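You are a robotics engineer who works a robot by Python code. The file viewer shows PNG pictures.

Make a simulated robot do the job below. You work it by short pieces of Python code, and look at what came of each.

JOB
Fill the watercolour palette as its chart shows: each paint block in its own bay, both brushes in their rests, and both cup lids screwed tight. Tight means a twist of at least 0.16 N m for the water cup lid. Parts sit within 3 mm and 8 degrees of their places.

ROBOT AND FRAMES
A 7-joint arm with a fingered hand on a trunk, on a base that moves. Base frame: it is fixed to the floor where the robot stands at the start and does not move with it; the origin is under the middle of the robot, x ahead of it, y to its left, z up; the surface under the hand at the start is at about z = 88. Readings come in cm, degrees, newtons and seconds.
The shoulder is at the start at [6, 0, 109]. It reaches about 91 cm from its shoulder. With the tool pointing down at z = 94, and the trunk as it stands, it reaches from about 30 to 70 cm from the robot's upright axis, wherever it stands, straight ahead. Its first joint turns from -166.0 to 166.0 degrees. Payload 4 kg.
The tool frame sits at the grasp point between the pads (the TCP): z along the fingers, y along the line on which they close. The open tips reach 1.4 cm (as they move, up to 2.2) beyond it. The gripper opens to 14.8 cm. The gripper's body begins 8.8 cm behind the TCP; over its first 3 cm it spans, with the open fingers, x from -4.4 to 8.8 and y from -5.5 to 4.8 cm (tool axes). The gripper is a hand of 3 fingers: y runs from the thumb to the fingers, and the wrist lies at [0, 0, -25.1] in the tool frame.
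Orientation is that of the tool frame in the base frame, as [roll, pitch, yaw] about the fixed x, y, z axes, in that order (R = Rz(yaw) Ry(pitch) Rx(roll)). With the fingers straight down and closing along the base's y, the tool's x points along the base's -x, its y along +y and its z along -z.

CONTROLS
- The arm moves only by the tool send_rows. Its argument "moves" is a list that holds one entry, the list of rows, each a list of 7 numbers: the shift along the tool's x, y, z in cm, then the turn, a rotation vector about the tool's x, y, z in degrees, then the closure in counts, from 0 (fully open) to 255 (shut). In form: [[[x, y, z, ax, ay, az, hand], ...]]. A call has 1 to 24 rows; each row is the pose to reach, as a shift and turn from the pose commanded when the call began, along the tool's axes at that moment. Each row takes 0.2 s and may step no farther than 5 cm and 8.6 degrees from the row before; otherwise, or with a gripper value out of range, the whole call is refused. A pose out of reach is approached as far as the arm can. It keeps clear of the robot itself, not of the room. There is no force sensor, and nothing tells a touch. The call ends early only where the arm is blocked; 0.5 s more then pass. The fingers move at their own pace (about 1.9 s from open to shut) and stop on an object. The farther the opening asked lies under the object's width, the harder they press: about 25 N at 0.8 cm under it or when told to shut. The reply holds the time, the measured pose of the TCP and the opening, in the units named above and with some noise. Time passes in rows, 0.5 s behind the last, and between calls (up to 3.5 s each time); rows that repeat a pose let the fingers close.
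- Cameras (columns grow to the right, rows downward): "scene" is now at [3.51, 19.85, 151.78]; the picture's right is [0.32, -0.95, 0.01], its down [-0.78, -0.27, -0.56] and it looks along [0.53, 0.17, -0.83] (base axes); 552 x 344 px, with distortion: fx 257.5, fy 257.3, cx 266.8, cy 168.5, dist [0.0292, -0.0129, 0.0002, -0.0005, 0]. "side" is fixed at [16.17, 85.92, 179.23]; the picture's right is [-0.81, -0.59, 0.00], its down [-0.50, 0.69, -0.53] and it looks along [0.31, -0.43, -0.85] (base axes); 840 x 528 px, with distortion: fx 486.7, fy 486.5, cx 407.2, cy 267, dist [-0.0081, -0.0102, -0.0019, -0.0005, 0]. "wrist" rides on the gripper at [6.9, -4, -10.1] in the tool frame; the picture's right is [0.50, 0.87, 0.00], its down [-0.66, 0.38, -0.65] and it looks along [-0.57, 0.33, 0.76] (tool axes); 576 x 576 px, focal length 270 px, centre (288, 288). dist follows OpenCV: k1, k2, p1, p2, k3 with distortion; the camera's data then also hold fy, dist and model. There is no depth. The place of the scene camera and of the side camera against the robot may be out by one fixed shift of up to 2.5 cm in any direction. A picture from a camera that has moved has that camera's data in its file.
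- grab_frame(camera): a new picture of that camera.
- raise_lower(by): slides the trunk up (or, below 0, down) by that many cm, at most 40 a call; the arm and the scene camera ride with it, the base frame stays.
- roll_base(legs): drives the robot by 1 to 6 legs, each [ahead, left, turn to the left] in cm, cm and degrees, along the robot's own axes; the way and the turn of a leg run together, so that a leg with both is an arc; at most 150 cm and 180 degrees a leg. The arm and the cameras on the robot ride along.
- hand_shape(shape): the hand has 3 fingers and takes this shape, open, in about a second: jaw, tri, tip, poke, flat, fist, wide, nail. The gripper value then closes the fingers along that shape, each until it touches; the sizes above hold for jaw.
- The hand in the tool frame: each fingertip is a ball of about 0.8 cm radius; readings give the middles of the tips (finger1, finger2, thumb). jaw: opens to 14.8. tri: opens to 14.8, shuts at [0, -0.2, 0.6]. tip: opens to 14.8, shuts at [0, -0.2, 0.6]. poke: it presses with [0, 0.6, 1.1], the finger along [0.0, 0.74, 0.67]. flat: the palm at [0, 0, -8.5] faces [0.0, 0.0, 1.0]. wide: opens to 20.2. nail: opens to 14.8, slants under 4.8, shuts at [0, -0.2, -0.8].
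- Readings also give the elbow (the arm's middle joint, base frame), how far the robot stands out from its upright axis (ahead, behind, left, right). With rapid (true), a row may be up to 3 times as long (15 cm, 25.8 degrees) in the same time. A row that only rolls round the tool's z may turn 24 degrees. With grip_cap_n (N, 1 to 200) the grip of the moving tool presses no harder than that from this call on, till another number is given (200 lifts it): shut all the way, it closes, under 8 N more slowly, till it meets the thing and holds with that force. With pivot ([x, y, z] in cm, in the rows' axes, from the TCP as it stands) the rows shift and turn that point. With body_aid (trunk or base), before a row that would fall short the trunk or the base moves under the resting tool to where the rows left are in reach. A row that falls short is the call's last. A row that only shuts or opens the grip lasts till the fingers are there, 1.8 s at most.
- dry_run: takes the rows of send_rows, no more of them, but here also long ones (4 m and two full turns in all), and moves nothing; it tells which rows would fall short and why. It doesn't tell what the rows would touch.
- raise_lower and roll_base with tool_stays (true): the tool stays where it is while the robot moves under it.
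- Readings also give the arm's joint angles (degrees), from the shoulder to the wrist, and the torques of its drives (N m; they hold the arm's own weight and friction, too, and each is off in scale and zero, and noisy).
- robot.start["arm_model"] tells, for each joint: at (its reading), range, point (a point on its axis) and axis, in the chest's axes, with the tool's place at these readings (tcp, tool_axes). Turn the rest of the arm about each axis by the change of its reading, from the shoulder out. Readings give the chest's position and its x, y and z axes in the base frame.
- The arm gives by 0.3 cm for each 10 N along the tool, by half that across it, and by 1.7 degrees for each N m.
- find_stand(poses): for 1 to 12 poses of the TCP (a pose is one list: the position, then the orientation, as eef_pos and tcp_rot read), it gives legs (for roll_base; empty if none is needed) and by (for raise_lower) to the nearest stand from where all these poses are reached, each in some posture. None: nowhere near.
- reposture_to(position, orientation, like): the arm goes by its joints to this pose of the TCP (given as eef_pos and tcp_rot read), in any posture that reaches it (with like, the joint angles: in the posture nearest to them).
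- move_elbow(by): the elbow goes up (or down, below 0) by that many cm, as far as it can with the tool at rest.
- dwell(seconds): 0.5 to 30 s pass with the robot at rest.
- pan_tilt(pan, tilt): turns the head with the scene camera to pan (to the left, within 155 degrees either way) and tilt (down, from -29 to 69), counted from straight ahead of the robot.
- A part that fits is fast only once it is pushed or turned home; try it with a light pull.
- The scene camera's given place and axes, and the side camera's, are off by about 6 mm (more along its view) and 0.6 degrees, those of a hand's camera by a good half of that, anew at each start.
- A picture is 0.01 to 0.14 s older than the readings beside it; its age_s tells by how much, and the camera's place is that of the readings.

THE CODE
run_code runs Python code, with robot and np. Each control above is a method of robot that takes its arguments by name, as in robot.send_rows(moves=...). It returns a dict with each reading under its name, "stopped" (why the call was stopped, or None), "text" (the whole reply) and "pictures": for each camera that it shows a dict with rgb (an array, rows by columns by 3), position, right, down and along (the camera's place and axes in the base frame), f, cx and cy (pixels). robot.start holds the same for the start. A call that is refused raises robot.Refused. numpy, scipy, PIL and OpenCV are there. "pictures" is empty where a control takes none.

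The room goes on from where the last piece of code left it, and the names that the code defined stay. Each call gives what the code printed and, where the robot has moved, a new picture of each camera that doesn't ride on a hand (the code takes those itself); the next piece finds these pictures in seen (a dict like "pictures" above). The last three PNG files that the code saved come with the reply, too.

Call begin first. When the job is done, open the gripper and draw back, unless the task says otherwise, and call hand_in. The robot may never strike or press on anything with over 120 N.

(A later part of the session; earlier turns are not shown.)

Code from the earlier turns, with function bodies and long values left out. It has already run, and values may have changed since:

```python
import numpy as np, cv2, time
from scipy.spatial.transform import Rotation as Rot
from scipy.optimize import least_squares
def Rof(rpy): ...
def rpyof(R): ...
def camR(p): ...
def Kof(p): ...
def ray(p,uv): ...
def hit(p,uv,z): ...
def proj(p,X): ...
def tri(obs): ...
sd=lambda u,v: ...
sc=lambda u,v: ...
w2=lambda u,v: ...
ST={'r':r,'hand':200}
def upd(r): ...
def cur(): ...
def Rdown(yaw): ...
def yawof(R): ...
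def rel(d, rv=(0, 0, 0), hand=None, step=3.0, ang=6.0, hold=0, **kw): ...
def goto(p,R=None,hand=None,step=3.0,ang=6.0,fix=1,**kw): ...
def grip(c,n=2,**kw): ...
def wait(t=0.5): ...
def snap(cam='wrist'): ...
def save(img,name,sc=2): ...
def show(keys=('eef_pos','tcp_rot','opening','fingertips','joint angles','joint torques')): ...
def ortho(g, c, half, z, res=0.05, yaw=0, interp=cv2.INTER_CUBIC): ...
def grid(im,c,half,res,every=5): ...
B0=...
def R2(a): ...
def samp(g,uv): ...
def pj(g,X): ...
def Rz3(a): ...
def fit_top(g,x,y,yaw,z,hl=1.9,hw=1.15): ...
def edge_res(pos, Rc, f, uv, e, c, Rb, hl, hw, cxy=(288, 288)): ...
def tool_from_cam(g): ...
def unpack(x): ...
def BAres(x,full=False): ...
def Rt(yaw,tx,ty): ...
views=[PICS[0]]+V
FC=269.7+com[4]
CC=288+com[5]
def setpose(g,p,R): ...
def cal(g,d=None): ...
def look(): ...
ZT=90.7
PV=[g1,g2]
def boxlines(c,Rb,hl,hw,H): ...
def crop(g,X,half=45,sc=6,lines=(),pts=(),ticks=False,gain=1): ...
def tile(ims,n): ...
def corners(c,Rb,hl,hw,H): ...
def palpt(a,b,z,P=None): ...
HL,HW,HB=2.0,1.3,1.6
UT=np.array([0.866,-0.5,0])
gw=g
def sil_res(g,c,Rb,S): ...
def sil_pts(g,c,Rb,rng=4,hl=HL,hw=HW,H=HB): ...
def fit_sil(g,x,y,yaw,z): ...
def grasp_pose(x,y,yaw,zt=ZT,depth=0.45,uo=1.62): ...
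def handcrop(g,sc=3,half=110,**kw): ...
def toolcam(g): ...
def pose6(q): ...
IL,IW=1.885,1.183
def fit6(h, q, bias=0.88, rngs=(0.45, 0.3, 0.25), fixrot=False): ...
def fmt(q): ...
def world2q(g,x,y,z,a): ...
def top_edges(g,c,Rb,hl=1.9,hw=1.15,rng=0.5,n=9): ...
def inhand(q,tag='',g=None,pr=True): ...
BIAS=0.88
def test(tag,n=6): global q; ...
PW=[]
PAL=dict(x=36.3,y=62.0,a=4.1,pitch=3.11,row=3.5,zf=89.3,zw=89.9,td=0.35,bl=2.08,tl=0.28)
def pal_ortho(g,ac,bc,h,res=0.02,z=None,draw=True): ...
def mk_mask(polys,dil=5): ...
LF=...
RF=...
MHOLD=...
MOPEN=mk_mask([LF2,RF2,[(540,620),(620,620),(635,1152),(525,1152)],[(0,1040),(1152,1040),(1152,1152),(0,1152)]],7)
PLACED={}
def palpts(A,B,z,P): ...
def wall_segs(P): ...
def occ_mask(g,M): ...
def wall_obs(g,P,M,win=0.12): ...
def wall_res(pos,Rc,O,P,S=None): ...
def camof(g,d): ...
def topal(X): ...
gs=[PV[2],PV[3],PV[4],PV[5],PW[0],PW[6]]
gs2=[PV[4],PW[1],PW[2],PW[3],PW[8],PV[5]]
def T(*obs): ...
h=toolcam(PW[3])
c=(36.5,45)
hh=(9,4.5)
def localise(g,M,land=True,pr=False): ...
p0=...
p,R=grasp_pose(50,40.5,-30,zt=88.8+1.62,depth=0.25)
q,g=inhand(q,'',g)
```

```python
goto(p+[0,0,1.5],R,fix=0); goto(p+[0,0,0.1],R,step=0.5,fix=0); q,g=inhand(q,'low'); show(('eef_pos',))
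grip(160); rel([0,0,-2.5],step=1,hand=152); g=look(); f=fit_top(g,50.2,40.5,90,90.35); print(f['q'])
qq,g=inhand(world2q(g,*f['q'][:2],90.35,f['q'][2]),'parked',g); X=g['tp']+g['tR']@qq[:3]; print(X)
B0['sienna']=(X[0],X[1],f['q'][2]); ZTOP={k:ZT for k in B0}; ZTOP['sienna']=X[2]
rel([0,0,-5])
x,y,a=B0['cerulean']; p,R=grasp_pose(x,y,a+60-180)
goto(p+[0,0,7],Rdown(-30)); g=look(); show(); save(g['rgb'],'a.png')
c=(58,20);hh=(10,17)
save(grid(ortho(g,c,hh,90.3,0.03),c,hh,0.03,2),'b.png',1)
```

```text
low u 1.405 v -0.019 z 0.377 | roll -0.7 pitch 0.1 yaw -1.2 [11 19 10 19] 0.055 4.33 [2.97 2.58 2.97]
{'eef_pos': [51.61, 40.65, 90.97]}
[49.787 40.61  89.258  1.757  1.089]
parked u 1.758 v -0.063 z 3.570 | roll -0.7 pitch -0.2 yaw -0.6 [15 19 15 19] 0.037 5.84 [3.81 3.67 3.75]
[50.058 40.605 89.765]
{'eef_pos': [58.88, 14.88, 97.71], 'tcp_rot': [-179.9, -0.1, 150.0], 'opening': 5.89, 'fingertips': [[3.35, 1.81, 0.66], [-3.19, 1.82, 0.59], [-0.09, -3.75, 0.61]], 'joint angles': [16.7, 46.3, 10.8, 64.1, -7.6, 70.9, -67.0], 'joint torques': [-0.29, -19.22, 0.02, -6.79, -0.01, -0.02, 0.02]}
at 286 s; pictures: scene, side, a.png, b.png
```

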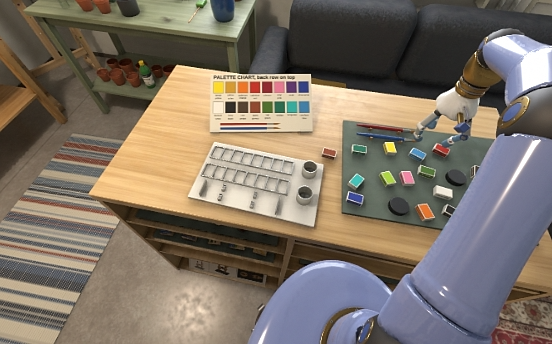

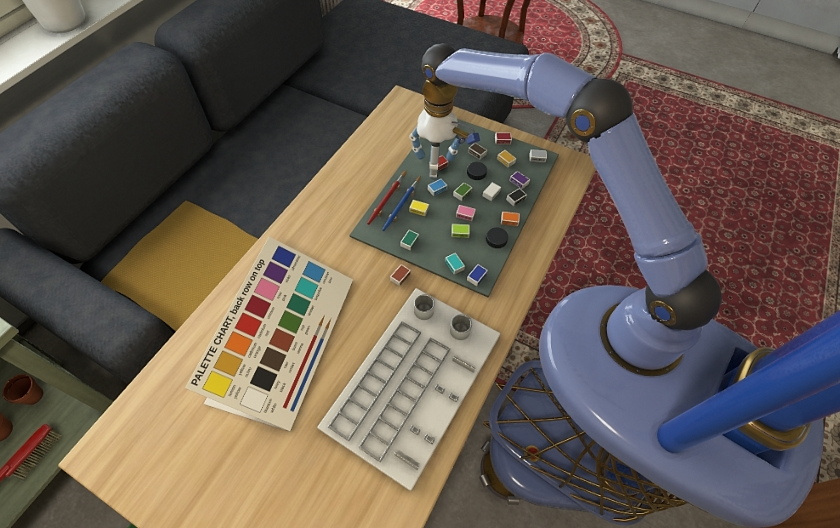

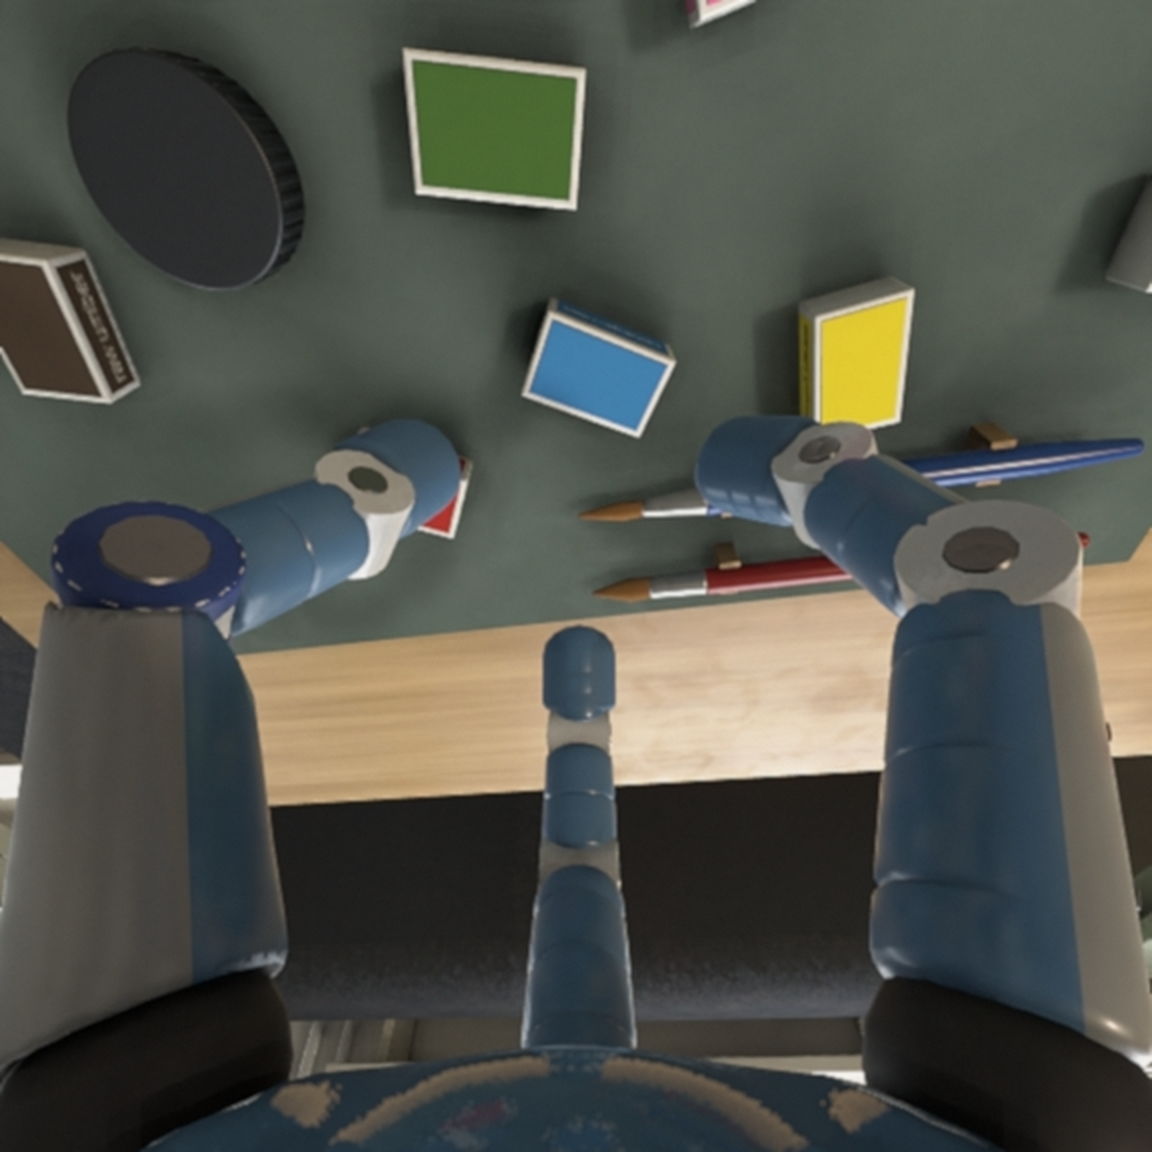

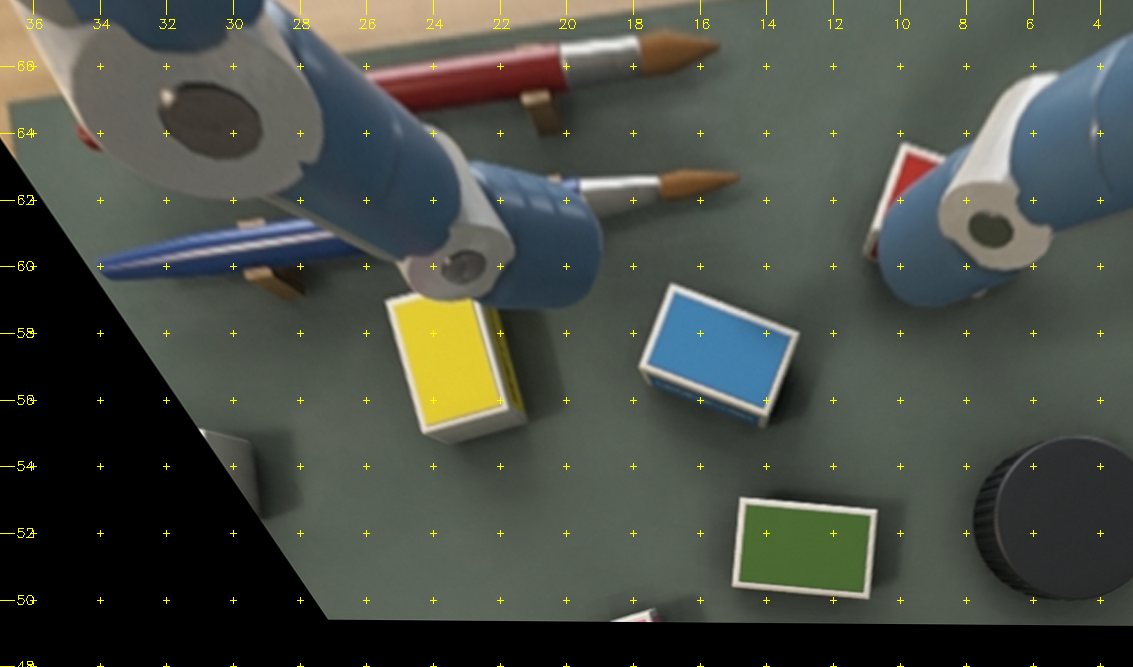

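```python
gb=g
def TW(*obs):
    X,e=tri(obs); print(X.round(2),[a.tolist() for a in e]); return X
print('blue tip');bt=TW((gb,w2(580,517)),(views[5],w2(492,605)),(gw,w2(716,652)),(views[1],w2(510,619)))
print('blue end');be=TW((gb,w2(1144,445)),(views[5],w2(827,570)),(gw,w2(857,801)),(views[1],w2(760,685)))
print('red tip');rt=TW((gb,w2(592,594)),(views[5],w2(507,652)),(gw,w2(650,684)),(views[1],w2(496,656)))
print('red end');re_=TW((gb,w2(1090,540)),(views[5],w2(817,621)),(gw,w2(801,818)),(views[1],w2(731,713)))
c=(52.3,4.8);hh=(4,4)
rows=[]
for z in (90.3,90.7):
    rows.append(np.hstack([grid(ortho(g_,c,hh,z,0.03),c,hh,0.03,1) for g_ in (gb,gw,views[1],views[3],views[5])]))
c=(37.5,19.7)
for z in (90.3,90.7):
    rows.append(np.hstack([grid(ortho(g_,c,hh,z,0.03),c,hh,0.03,1) for g_ in (views[0],views[1],views[2],views[8],views[9])]))
save((255*(np.vstack(rows)/255.)**0.6).astype(np.uint8),'a.png',1)
```

```text
blue tip
[62.66 14.87 90.24] [[-0.2, -1.2], [0.0, 0.5], [-0.6, 1.3], [-0.0, -0.8]]
blue end
[59.71 33.87 90.41] [[0.4, -1.1], [0.2, -0.3], [-0.2, 0.6], [-0.5, -0.0]]
red tip
[66.56 15.46 90.36] [[0.8, -0.5], [0.2, -0.4], [0.0, 1.2], [-1.1, -0.5]]
red end
[63.67 34.45 90.41] [[0.0, -1.2], [0.2, -0.7], [-0.1, 0.4], [-0.5, 0.6]]
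at 286 s; pictures: a.png
```

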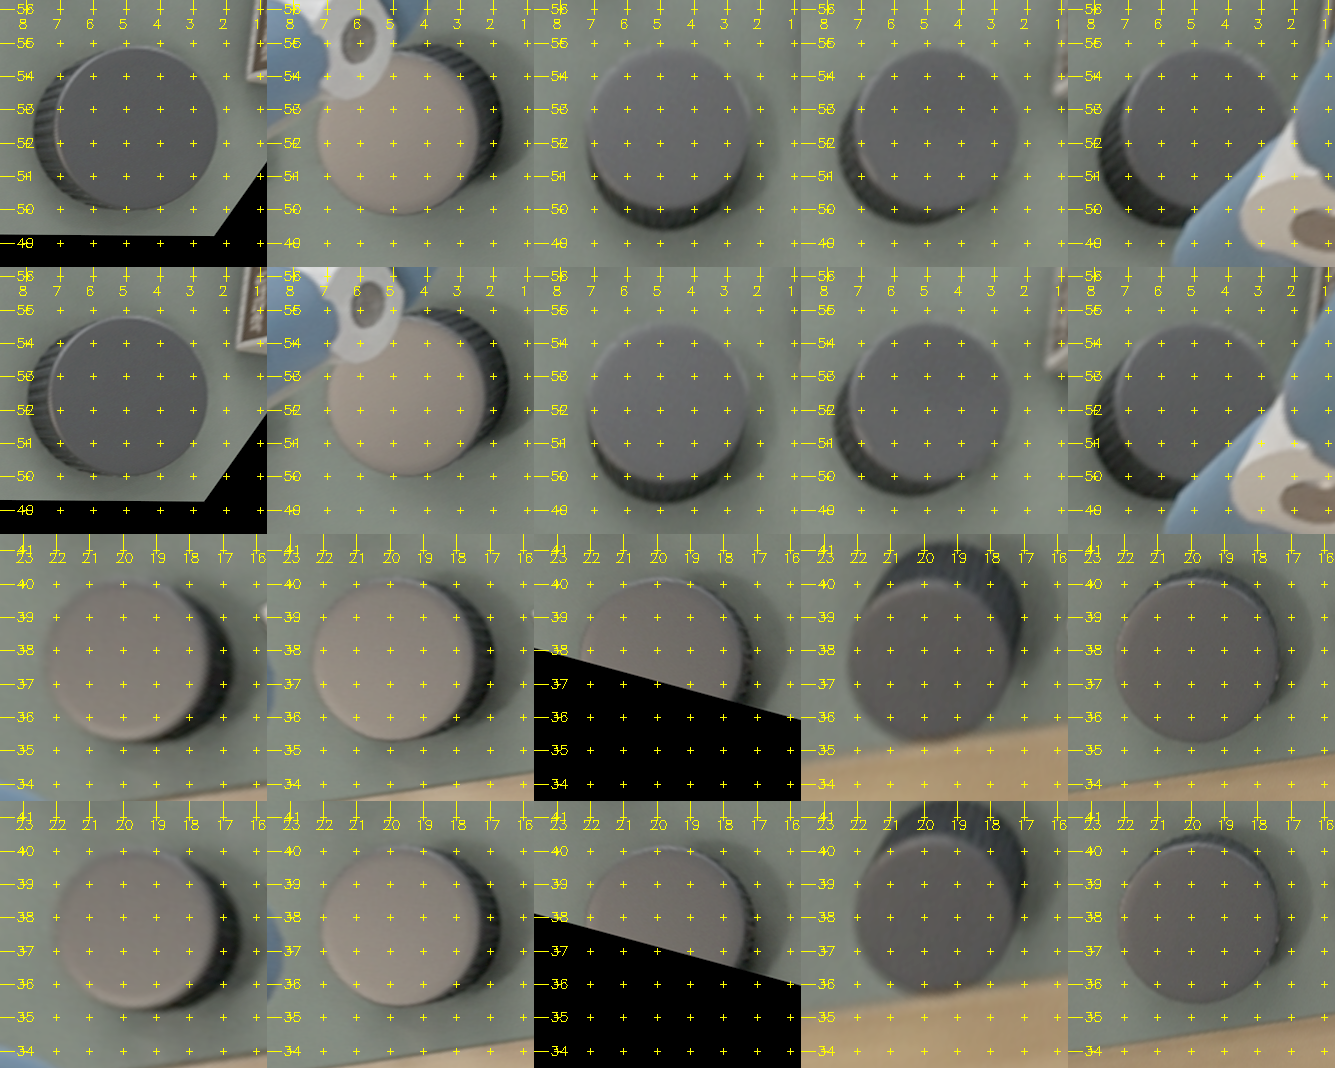

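```python
LIDS={'far':np.array([52.35,4.75]),'near':np.array([37.72,19.87])}
BR={'blue':(np.array([62.66,14.87,90.38]),np.array([59.71,33.87,90.38])),'red':(np.array([66.56,15.46,90.38]),np.array([63.67,34.45,90.38]))}
B0['grey']=(42.2,-8.9,29)
def hand_pts(r):
    P=[]
    for ang in (30,150,-90):
        e=np.array([np.cos(np.radians(ang)),np.sin(np.radians(ang)),0]); K=[e*r+[0,0,.6],e*(r+1.5)+[0,0,-1.0],e*(5.6+0.7*(r-3))+[0,0,-4.2]]
        for a,b in zip(K,K[1:]): P+=[a+(b-a)*t for t in np.linspace(0,1,6)]
    return np.array(P)
def dbox(P,c,a,h):
    L=np.c_[(P[:,:2]-c[:2])@R2(a),P[:,2]-c[2]]; return np.linalg.norm(np.maximum(np.abs(L)-h,0),axis=1).min()
def dcyl(P,c,r,zt): return np.hypot(np.maximum(np.linalg.norm(P[:,:2]-c,axis=1)-r,0),np.maximum(P[:,2]-zt,0)).min()
def dseg(P,a,b,r):
    t=np.clip((P-a)@(b-a)/((b-a)@(b-a)),0,1); return np.linalg.norm(P-a-t[:,None]*(b-a),axis=1).min()-r
def clearance(p,R,skip=(),rs=(3.85,3.3,2.6)):
    P=np.vstack([hand_pts(r) for r in rs])@R.T+p; out={}
    for k,(x,y,a) in B0.items():
        if k not in skip and k not in PLACED: out[k]=dbox(P,np.array([x,y,ZTOP[k]-.8]),a,np.array([HL,HW,.8]))
    for k,c in LIDS.items(): out['lid'+k]=dcyl(P,c,2.45,90.4)
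    for k,(a,b) in BR.items():
        out['brush'+k]=dseg(P,a,b,0.55)
        for t in (0.29,0.76): out['holder%s%g'%(k,t)]=dbox(P,a+(b-a)*t-[0,0,.6],8.7,np.array([1.0,.45,.8]))
    k=min(out,key=out.get); return round(out[k]-0.85,2),k
BACK=['lemon','ochre','orange','red','crimson','pink','violet','ultra']; FRONT=['white','black','umber','sienna','sap','viridian','turq','cerulean']
ORDER=['ultra','cerulean','turq','viridian','sap','sienna','umber','black','white','violet','pink','crimson','red','orange','ochre','lemon']
done=[]
for k in ORDER:
    x,y,a=B0[k]; o_=[]
    for yaw in (a+60,a-120,a-300):
        if not -250<yaw<100: continue
        p,R=grasp_pose(x,y,yaw,ZTOP[k],0.3,{'cerulean':1.0,'white':2.3}.get(k,1.6)); o_.append((round(yaw,1),clearance(p,R,done+[k]),round(np.hypot(p[0]-1,p[1]-24.9),1)))
    print(k,[(float(a),float(b[0]),b[1],float(c)) for a,b,c in o_]); done.append(k)
```

```text
ultra [(-31.9, -0.85, 'turq', 37.2), (-211.9, 3.04, 'turq', 34.0)]
cerulean [(-51.0, 0.08, 'brushblue', 58.1), (-231.0, 0.67, 'holderblue0.29', 56.1)]
turq [(34.1, 2.78, 'lime', 42.1), (-145.9, 2.65, 'lidnear', 40.3)]
viridian [(-23.0, -0.63, 'brushblue', 54.6), (-203.0, 2.65, 'sienna', 51.4)]
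sap [(-35.2, 0.81, 'pink', 53.5), (-215.2, 0.95, 'lidfar', 50.3)]
sienna [(-30.7, 5.81, 'brushblue', 53.0), (-210.7, 7.47, 'brushblue', 50.0)]
umber [(52.8, 0.7, 'ochre', 60.2), (-127.2, 0.19, 'crimson', 61.2)]
black [(-47.7, 0.6, 'white', 44.6), (-227.7, 0.07, 'violet', 41.5)]
white [(-32.1, 0.51, 'lidfar', 49.8), (-212.1, 1.97, 'violet', 45.4)]
violet [(49.7, 0.68, 'ochre', 46.8), (-130.3, 1.86, 'grey', 47.9)]
pink [(76.9, -0.85, 'lime', 46.2), (-103.1, 2.41, 'lidnear', 47.5)]
crimson [(94.7, -0.85, 'ochre', 60.5), (-85.3, 3.55, 'grey', 63.4)]
red [(-49.4, 0.98, 'brushblue', 64.2), (-229.4, 1.59, 'brushblue', 61.0)]
orange [(87.4, -0.53, 'lidnear', 37.6), (-92.6, 2.08, 'lidnear', 39.8)]
ochre [(45.2, 0.12, 'lidfar', 54.6), (-134.8, 1.42, 'grey', 55.5)]
lemon [(75.5, -0.76, 'brushblue', 55.7), (-104.5, -0.67, 'brushblue', 56.6)]
at 286 s; pictures: none, as the robot has not moved
```

```python
ST['yaw']=-30.
def travel(p,yaw,hand=None,zs=98,fix=0):
    p=np.array(p,float); p0,R0=cur(); y0=yawof(R0); y0+=360*np.round((ST['yaw']-y0)/360)
    if p0[2]<zs-0.5 and (np.linalg.norm(p[:2]-p0[:2])>1.5 or abs(yaw-y0)>10):
        r=goto([p0[0],p0[1],zs],Rdown(y0),fix=0); p0=np.array([p0[0],p0[1],zs]); assert not r['stopped']
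    p1=np.r_[p[:2],max(p[2],p0[2] if p0[2]<zs else zs)]; n=int(max(1,np.ceil(abs(yaw-y0)/110)))
    for i in range(1,n+1):
        yy=y0+(yaw-y0)*i/n; pp=p0+(p1-p0)*i/n; r=goto(pp,Rdown(yy),hand,fix=0,ang=7); ST['yaw']=yy
        assert not r['stopped'] and np.linalg.norm(cur()[0]-pp)<1 and np.degrees(Rot.from_matrix(cur()[1].T@Rdown(yy)).magnitude())<2, r['text']
    if p1[2]>p[2]+0.05: r=goto(p,Rdown(yaw),hand,fix=fix,step=2); assert not r['stopped']
def fitw(h,q):
    # white block: silhouette only, kept level
    q=np.array(q,float)
    for rng in (7,4,3):
        S=sil_pts(h,*pose6(q+[0,0,.05,0,0,0]),rng)
        o=least_squares(lambda x:np.r_[sil_res(h,*pose6(x+[0,0,.05,0,0,0]),S)-0.55,x[3]*3,x[4]*3],q,loss='cauchy',f_scale=0.3);q=o.x
    return q
def pick(k,yaw,uo=1.6,depth=0.33):
    x,y,a=B0[k]; p,R=grasp_pose(x,y,yaw,ZTOP[k],depth,uo)
    travel(p+[0,0,2.5],yaw,hand=152); g=look()
    if k=='white':
        f=fit_sil(g,x,y,a,ZTOP[k]-.05)[0]; q=fitw(toolcam(g),world2q(g,f[0],f[1],ZTOP[k],f[2])); print('over',fmt(q))
    else:
        f=fit_top(g,x,y,a,ZTOP[k]); q,_=inhand(world2q(g,*f['q'][:2],ZTOP[k],f['q'][2]),'over',g)
    tgt=UT*uo+[0,0,0.6-depth]; d=q[:3]-tgt
    assert np.linalg.norm(d[:2])<0.6 and abs(d[2]-2.5)<0.4 and abs(q[5])<6
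    rel(d,[0,0,-q[5]],step=0.8); q=np.r_[tgt,0,0,0]
    if k!='white':
        q,g=inhand(q,'down'); d=q[:3]-tgt
        if np.linalg.norm(d)>0.13: rel(d); q,g=inhand(q,'down2')
    else: g=look()
    ims=[handcrop(g,2)]
    grip(182,n=3,grip_cap_n=3); wait(1.0)
    rel([0,0,-2.5],step=0.8)
    if k!='white': q,g=inhand(q,'held')
    else: g=look()
    ims.append(handcrop(g,2)); ST['q']=q
    assert abs(q[2]-tgt[2])<0.4
    return ims
def bay(k):
    s,j=(1,BACK.index(k)) if k in BACK else (-1,FRONT.index(k)); return s*PAL['row'],(3.5-j)*PAL['pitch']
def state(k,tag='',pr=True):
    g=localise(look(),MHOLD); q,_=inhand(ST['q'],g=g,pr=False) if k!='white' else (white_inhand(g,ST['q']),g); ST['q']=q
    qq=q+[0,0,0,ROLL0,0,0]; c,Rb=pose6(qq); c=g['tp']+g['tR']@c; Rb=g['tR']@Rb
    bot=c-Rb[:,2]*HBP; a0,b0=bay(k); e=topal(bot)-[a0,b0,PAL['zw']]
    Rp=Rz3(PAL['a']).T@Rb
    if Rp[0,0]<0: Rp=Rp@np.diag([-1,-1,1.])
    rv=np.degrees(Rot.from_matrix(Rp).as_rotvec())
    if pr: print('%-6s ea %.3f eb %.3f h %.3f rot %s | %s | n %d lm %d'%(tag,*e,rv.round(1),fmt(q),g['loc']['n'],g['loc']['lm']))
    return dict(e=e,rv=rv,g=g,bot=bot,q=q)
HBP=1.63; ROLL0=0.6
def correct(s,h,rot=True,step=0.5,off=(0,0)):
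    g=s['g']; dw=Rz3(PAL['a'])@(np.array([off[0],off[1],h])-s['e']); d=g['tR'].T@dw; rv=np.zeros(3)
    if rot:
        rv=g['tR'].T@Rz3(PAL['a'])@(-s['rv']*[0,0,1]); piv=g['tR'].T@(s['bot']-g['tp']); d=d+piv-Rot.from_rotvec(np.radians(rv)).apply(piv)
    return rel(d,rv,step=step)
def over(k,h=2.6):
    a0,b0=bay(k); yaw=PAL['a']+60; R=Rdown(yaw); c=ST['q'][:3]
    travel(palpt(a0,b0,PAL['zw']+h+HBP)-R@c,yaw); return state(k,'over')
ims=pick('ultra',B0['ultra'][2]-300); show()
s=over('ultra'); show(); correct(s,0.5); s=state('ultra')
def overlay(g,k,sc=5,half=110):
    a0,b0=bay(k); w=(PAL['pitch']-PAL['td'])/2
    pts=[palpt(a0+i*PAL['bl'],b0+j*w,PAL['zw']) for i in(-1,1) for j in(-1,1)]; c,Rb=pose6(ST['q']+[0,0,0,ROLL0,0,0])
    im=handcrop(g,sc,half,pts=[g['tp']+g['tR']@x for x in corners(c,Rb,HL,HW,HBP)],lines=[(pts[0],pts[2])]); return im
save(tile(ims,2),'a.png',1); save(overlay(s['g'],'ultra'),'b.png',1)
```

```text
over u 1.761 v 0.099 z 2.817 | roll -0.3 pitch -0.4 yaw -0.3 [15 19 15 19] 0.038 5.89 [3.81 3.67 3.75]
down u 1.617 v -0.034 z 0.153 | roll -0.3 pitch -0.2 yaw 0.2 [15 19 15 19] 0.028 5.89 [3.81 3.67 3.75]
held u 1.499 v 0.028 z 0.105 | roll -1.3 pitch -0.3 yaw 0.2 [15 19 15 19] 0.03 4.38 [3.01 2.59 2.97]
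{'eef_pos': [34.33, 31.21, 93.36], 'tcp_rot': [-179.9, 0.3, -32.2], 'opening': 4.38, 'fingertips': [[2.55, 1.6, 0.57], [-2.23, 1.32, 0.54], [-0.07, -2.97, 0.62]], 'joint angles': [-24.3, 12.0, -16.6, 130.2, 6.9, 38.8, 124.3], 'joint torques': [-0.32, -9.59, -1.33, -5.34, 0.01, -0.07, 0.02]}
over   ea -0.071 eb 0.046 h 2.567 rot [ 1.5 -0.4  0.2] | u 1.492 v 0.028 z 0.110 | roll -1.9 pitch 0.6 yaw -0.1 | n 39 lm 0
{'eef_pos': [40.13, 52.84, 94.37], 'tcp_rot': [179.7, 0.1, -115.7], 'opening': 4.38, 'fingertips': [[2.61, 1.52, 0.62], [-2.23, 1.32, 0.54], [-0.07, -2.97, 0.62]], 'joint angles': [-12.5, 31.6, 29.5, 100.2, -17.6, 52.7, -105.8], 'joint torques': [-0.26, -14.42, 1.18, -6.05, -0.02, -0.03, 0.01]}
       ea 0.130 eb 0.024 h 0.598 rot [ 0.8  0.  -0.1] | u 1.502 v 0.023 z 0.104 | roll -1.3 pitch 0.0 yaw 0.1 | n 40 lm 0
at 316 s; pictures: scene, side, a.png, b.png
```

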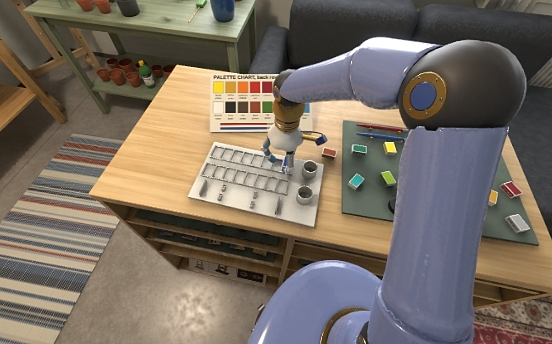

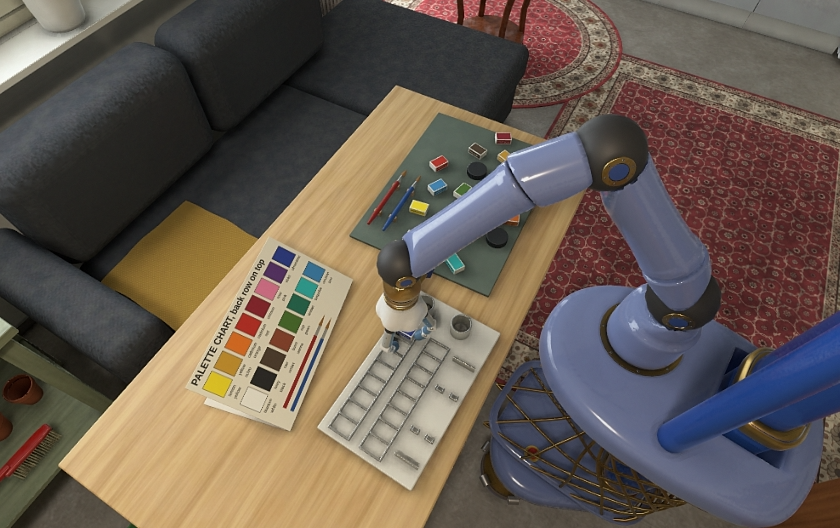

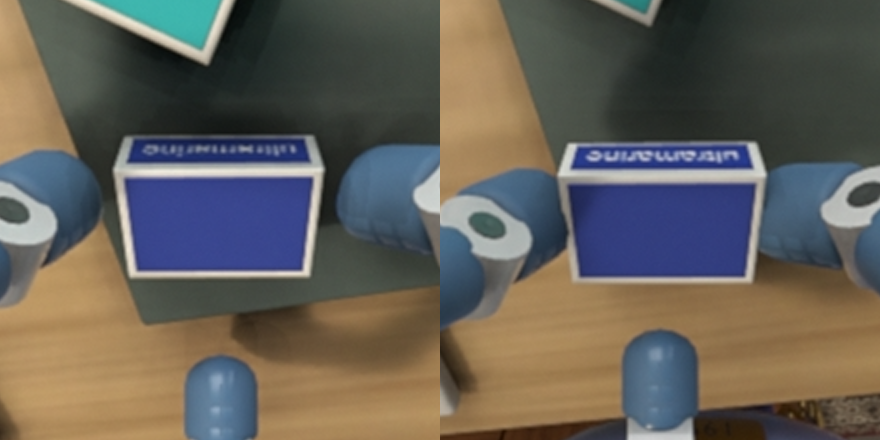

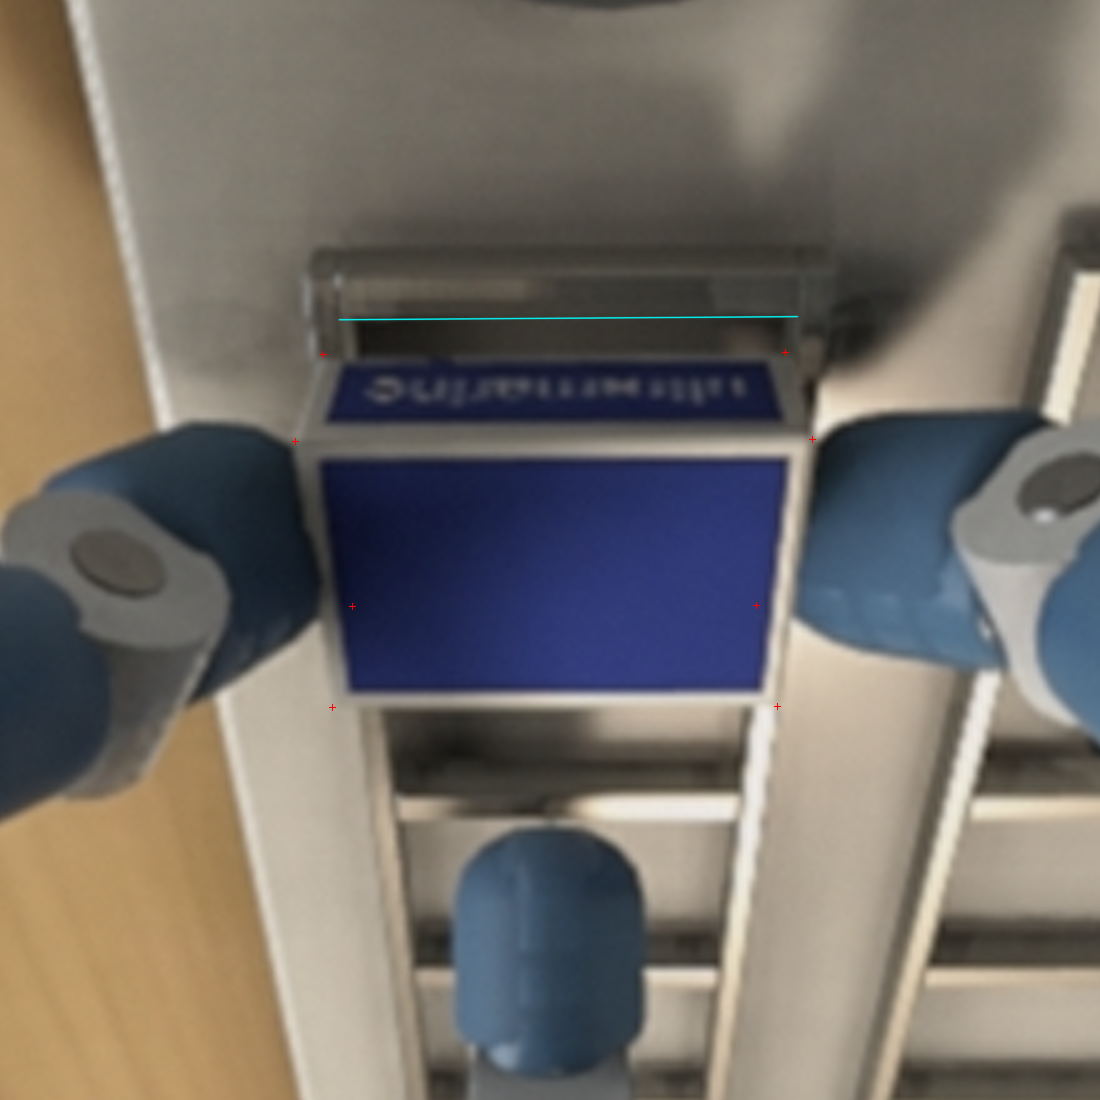

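```python
for h in (0.4,0.25,0.12):
    correct(s,h); s=state('ultra',str(h))
save(overlay(s['g'],'ultra'),'b.png',1)
```

```text
0.4    ea 0.012 eb 0.029 h 0.398 rot [0.8 0.1 0. ] | u 1.504 v 0.022 z 0.102 | roll -1.2 pitch -0.1 yaw 0.2 | n 38 lm 0
0.25   ea -0.042 eb -0.006 h 0.197 rot [0.8 0.1 0. ] | u 1.499 v 0.024 z 0.109 | roll -1.3 pitch -0.1 yaw 0.1 | n 38 lm 0
0.12   ea 0.040 eb -0.008 h 0.114 rot [ 0.9  0.1 -0. ] | u 1.501 v 0.023 z 0.107 | roll -1.3 pitch -0.1 yaw 0.1 | n 39 lm 0
at 319 s; pictures: scene, side, b.png
```

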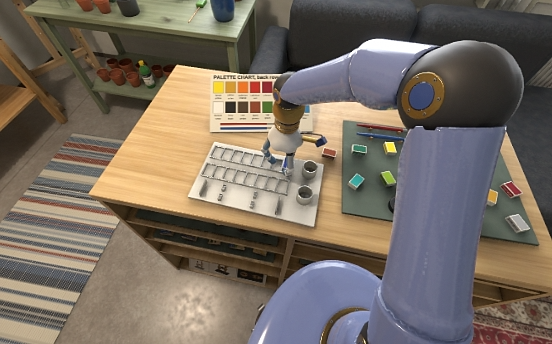

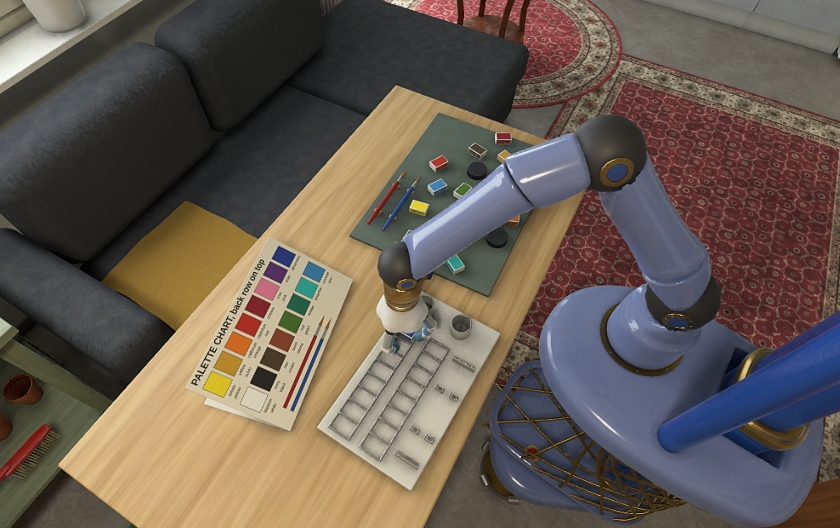

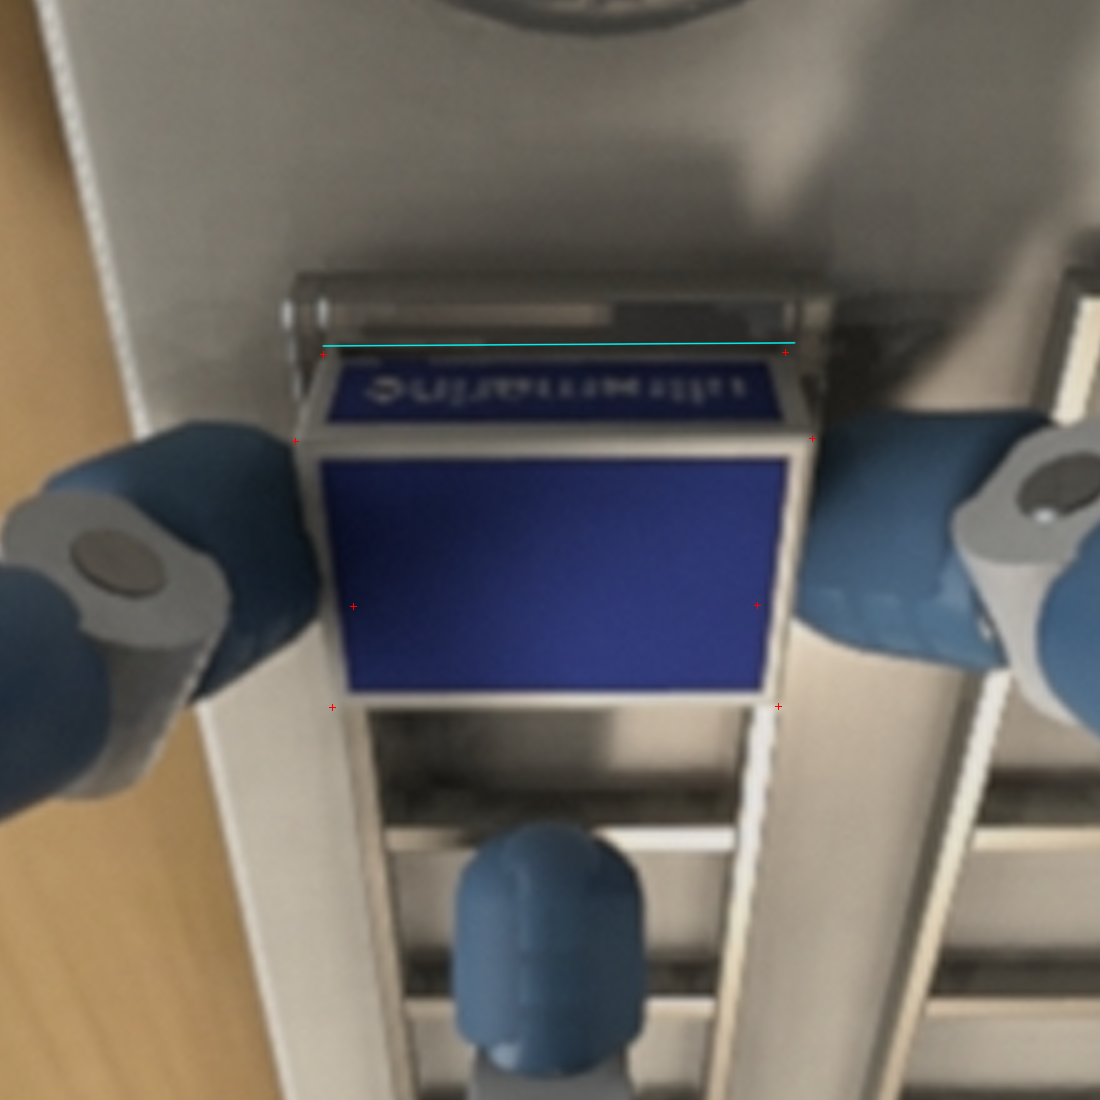

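```python
for h in (-0.1,-0.3):
    correct(s,h,rot=False,off=(s['e'][0]*.4,s['e'][1]*.4)); s=state('ultra',str(h)); print(ST['r']['fingertips'])
save(overlay(s['g'],'ultra'),'b.png',1)
```

```text
-0.1   ea -0.018 eb -0.055 h -0.071 rot [0.7 0.2 0. ] | u 1.495 v 0.024 z 0.106 | roll -1.1 pitch -0.2 yaw 0.2 | n 36 lm 0
[[2.61, 1.52, 0.62], [-2.23, 1.32, 0.54], [-0.07, -2.97, 0.62]]
-0.3   ea 0.004 eb 0.033 h -0.275 rot [0.9 0.1 0. ] | u 1.497 v 0.024 z 0.114 | roll -1.3 pitch -0.1 yaw 0.2 | n 36 lm 0
[[2.61, 1.52, 0.62], [-2.23, 1.32, 0.54], [-0.07, -2.97, 0.62]]
at 321 s; pictures: scene, side, b.png
```

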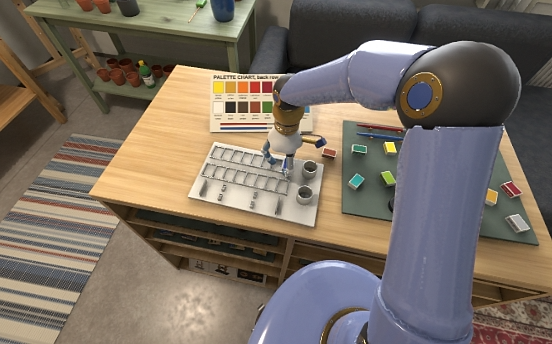

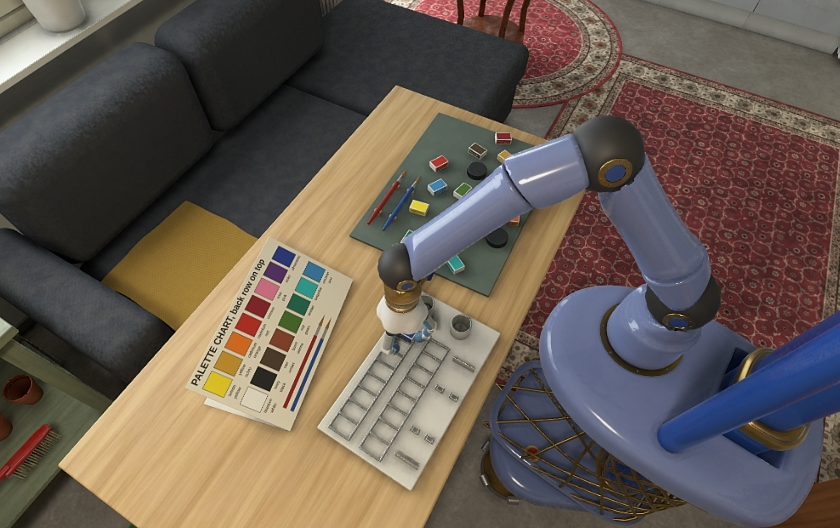

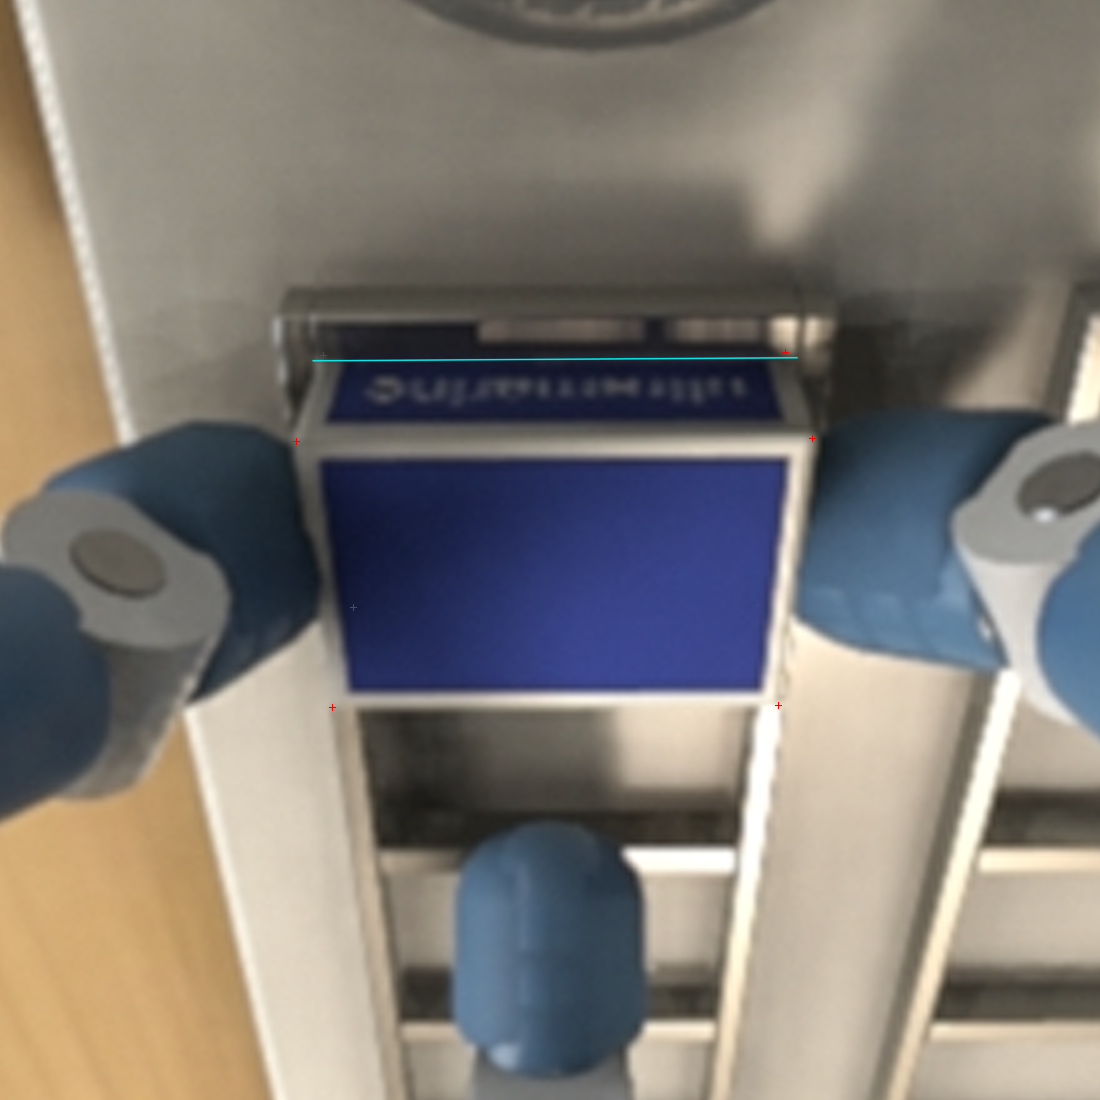

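```python
def seat(k,g,M,q0=None):
    a0,b0=bay(k); X=palpt(a0,b0,90.9)
    if q0 is None: q0=world2q(g,*X,PAL['a'])
    if k=='white': q=white_inhand(g,q0)
    else: q,_=inhand(q0,g=g,pr=False)
    c,Rb=pose6(q+[0,0,0,ROLL0,0,0]); c=g['tp']+g['tR']@c; Rp=Rz3(PAL['a']).T@g['tR']@Rb
    if Rp[0,0]<0: Rp=Rp@np.diag([-1,-1,1.])
    rv=np.degrees(Rot.from_matrix(Rp).as_rotvec()); e=topal(c)-[a0,b0,0]
    print('seat',k,e,rv.round(1)); return c,rv
def release(k):
    grip(163,n=3); g=look(); im=handcrop(g,2)
    rel([0,0,-2.2],step=0.6); grip(152); ims=[im]; C=[]
    a0,b0=bay(k); PLACED[k]=(*palpt(a0,b0,0)[:2],PAL['a'],90.9); sv=PLACED.pop(k)
    for d in (None,UT*-1.2+[0,0,-1]):
        if d is not None: rel(d)
        g=look(); M=MOPEN.copy(); X=np.array(corners(np.r_[sv[:2],90.9],Rz3(sv[2]),HL+.05,HW+.05,0.9)); cv2.fillConvexPoly(M,cv2.convexHull(np.round(pj(g,X)).astype(np.int32)),1)
        localise(g,M); c,rv=seat(k,g,M); C.append(np.r_[c,rv])
    C=np.mean(C,0); PLACED[k]=(C[0],C[1],PAL['a']+C[5],C[2]); ims.append(crop(g,C[:3],110,2))
    return C,ims
C,ims=release('ultra'); save(tile(ims,2),'a.png',1.5)
```

```text
seat ultra [ 0.02   0.006 91.057] [ 0.   0.2 -0.7]
seat ultra [ 0.023 -0.011 91.07 ] [-0.6 -0.4 -0.7]
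at 327 s; pictures: scene, side, a.png
```

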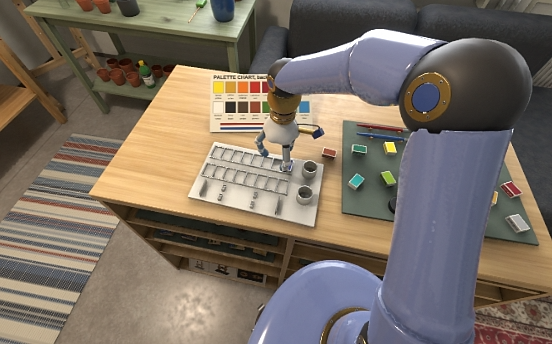

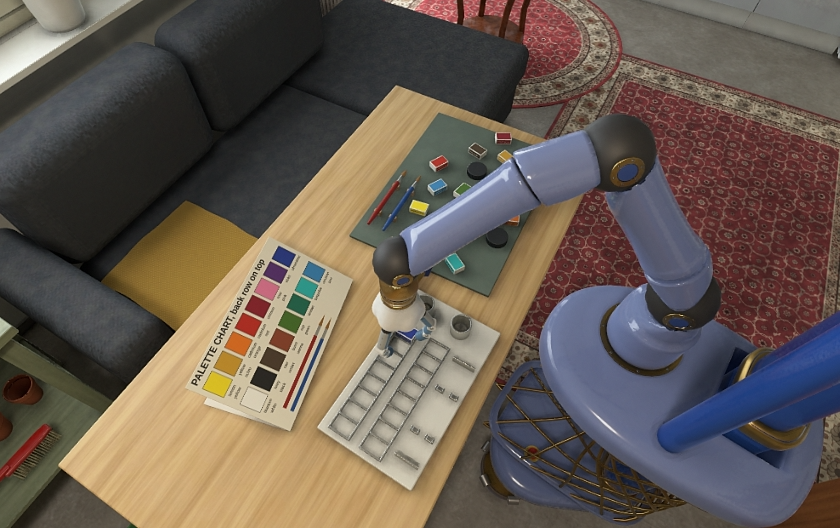

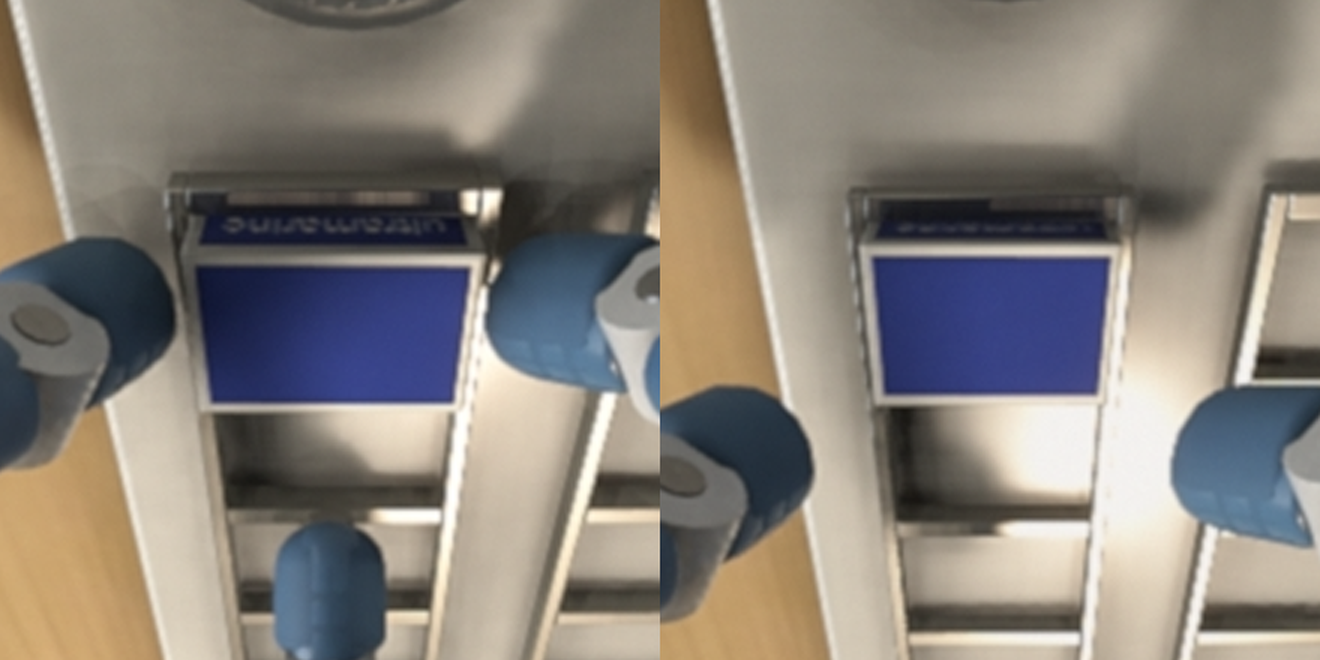

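```python
MFING=mk_mask([LF,RF,[(540,585),(620,585),(635,1152),(525,1152)],[(0,1040),(1152,1040),(1152,1152),(0,1152)]])
def state(k,tag='',pr=True):
    g=look(); q,_=inhand(ST['q'],g=g,pr=False) if k!='white' else (white_inhand(g,ST['q']),g); ST['q']=q
    M=MFING.copy(); cv2.fillConvexPoly(M,cv2.convexHull(np.round(pj(toolcam(g),np.array(corners(*pose6(q),HL+.15,HW+.15,HBP)))).astype(np.int32)),1)
    localise(g,M)
    qq=q+[0,0,0,ROLL0,0,0]; c,Rb=pose6(qq); c=g['tp']+g['tR']@c; Rb=g['tR']@Rb
    bot=c-Rb[:,2]*HBP; a0,b0=bay(k); e=topal(bot)-[a0,b0,PAL['zw']]
    Rp=Rz3(PAL['a']).T@Rb
    if Rp[0,0]<0: Rp=Rp@np.diag([-1,-1,1.])
    rv=np.degrees(Rot.from_matrix(Rp).as_rotvec())
    if pr: print('%-6s ea %.3f eb %.3f h %.3f rot %s | %s | n %d lm %d'%(tag,*e,rv.round(1),fmt(q),g['loc']['n'],g['loc']['lm']))
    return dict(e=e,rv=rv,g=g,bot=bot,q=q)
def insert(k,s,deep=0.35):
    assert np.abs(s['e'][:2]).max()<0.6 and np.abs(s['rv']).max()<5
    correct(s,0.5,step=0.7); s=state(k,'0.5')
    for att in range(4):
        for it in range(5):
            correct(s,0.28); s=state(k,'0.28',pr=False)
            correct(s,0.1,off=s['e'][:2]*.3); s=state(k,'0.1')
            if np.abs(s['e'][:2]).max()<0.05 and abs(s['rv'][2])<0.7: break
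        q0=s['q'].copy(); ok=True
        for h in (-0.12,-min(deep,q0[2]+HBP-1.42)):
            correct(s,h,rot=False,off=s['e'][:2]*.4); s=state(k,'%.2f'%h); dq=s['q']-q0
            if dq[2]<-0.07 or np.abs(dq[3:5]).max()>2 or s['e'][2]>h+0.15: ok=False; break
        if ok: return s,True
        print('blocked, again')
    return s,False
def do(k,yaw,uo=1.6,depth=0.28,deep=0.35):
    print('==',k); ims=pick(k,yaw,uo,depth); s=over(k); s,ok=insert(k,s,deep); ims.append(overlay(s['g'],k,2))
    if ok:
        C,i2=release(k); ims+=i2; ok=abs(C[2]-91.06)<0.12 and np.abs(C[3:]).max()<3
    while len(ims)<6: ims.append(np.zeros_like(ims[0]))
    save(tile(ims,3),k+'.png',1); assert ok,'not seated'
k='cerulean'; ims=pick(k,B0[k][2]-300,uo=1.0,depth=0.28); s=over(k); s,ok=insert(k,s,0.3); print(ok); show()
save(tile(ims,2),'a.png',1); save(crop(s['g'],(330,245),130,4),'b.png',1)
```

```text
over u 0.888 v -0.155 z 2.718 | roll -0.7 pitch -0.1 yaw 0.1 [15 19 15 19] 0.038 5.89 [3.71 3.79 3.82]
down u 1.046 v 0.026 z 0.289 | roll -0.3 pitch -0.2 yaw 0.2 [15 19 15 19] 0.054 5.89 [3.71 3.79 3.82]
held u 0.927 v 0.016 z 0.262 | roll 1.1 pitch -0.1 yaw -0.1 [15 19 11 19] 0.024 4.48 [2.95 2.76 2.93]
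over   ea -0.017 eb -0.056 h 2.517 rot [-2.5  0.2  0. ] | u 0.913 v 0.013 z 0.294 | roll 2.1 pitch -0.1 yaw -0.0 | n 32 lm 1
0.5    ea 0.037 eb -0.020 h 0.567 rot [-3.1  0.3  0.1] | u 0.918 v 0.013 z 0.298 | roll 2.7 pitch -0.2 yaw 0.0 | n 32 lm 1
0.1    ea 0.001 eb -0.036 h 0.109 rot [-3.3  0.3 -0.3] | u 0.921 v 0.012 z 0.293 | roll 2.8 pitch -0.3 yaw 0.1 | n 29 lm 1
-0.12  ea 0.039 eb -0.063 h -0.077 rot [-3.1  0.4 -0.2] | u 0.919 v 0.015 z 0.297 | roll 2.5 pitch -0.4 yaw 0.2 | n 34 lm 1
-0.30  ea 0.064 eb 0.011 h -0.259 rot [-2.7  0.3  0.2] | u 0.922 v 0.023 z 0.292 | roll 2.1 pitch -0.3 yaw 0.4 | n 35 lm 0
True
{'eef_pos': [33.67, 51.85, 91.7], 'tcp_rot': [179.9, 0.1, -116.3], 'opening': 4.48, 'fingertips': [[2.53, 1.52, 0.66], [-2.41, 1.34, 0.43], [-0.05, -2.93, 0.59]], 'joint angles': [-18.3, 25.5, 25.2, 114.8, -14.6, 42.6, -102.1], 'joint torques': [-0.22, -12.89, 0.42, -5.61, -0.07, -0.07, 0.02]}
at 366 s; pictures: scene, side, a.png, b.png
```

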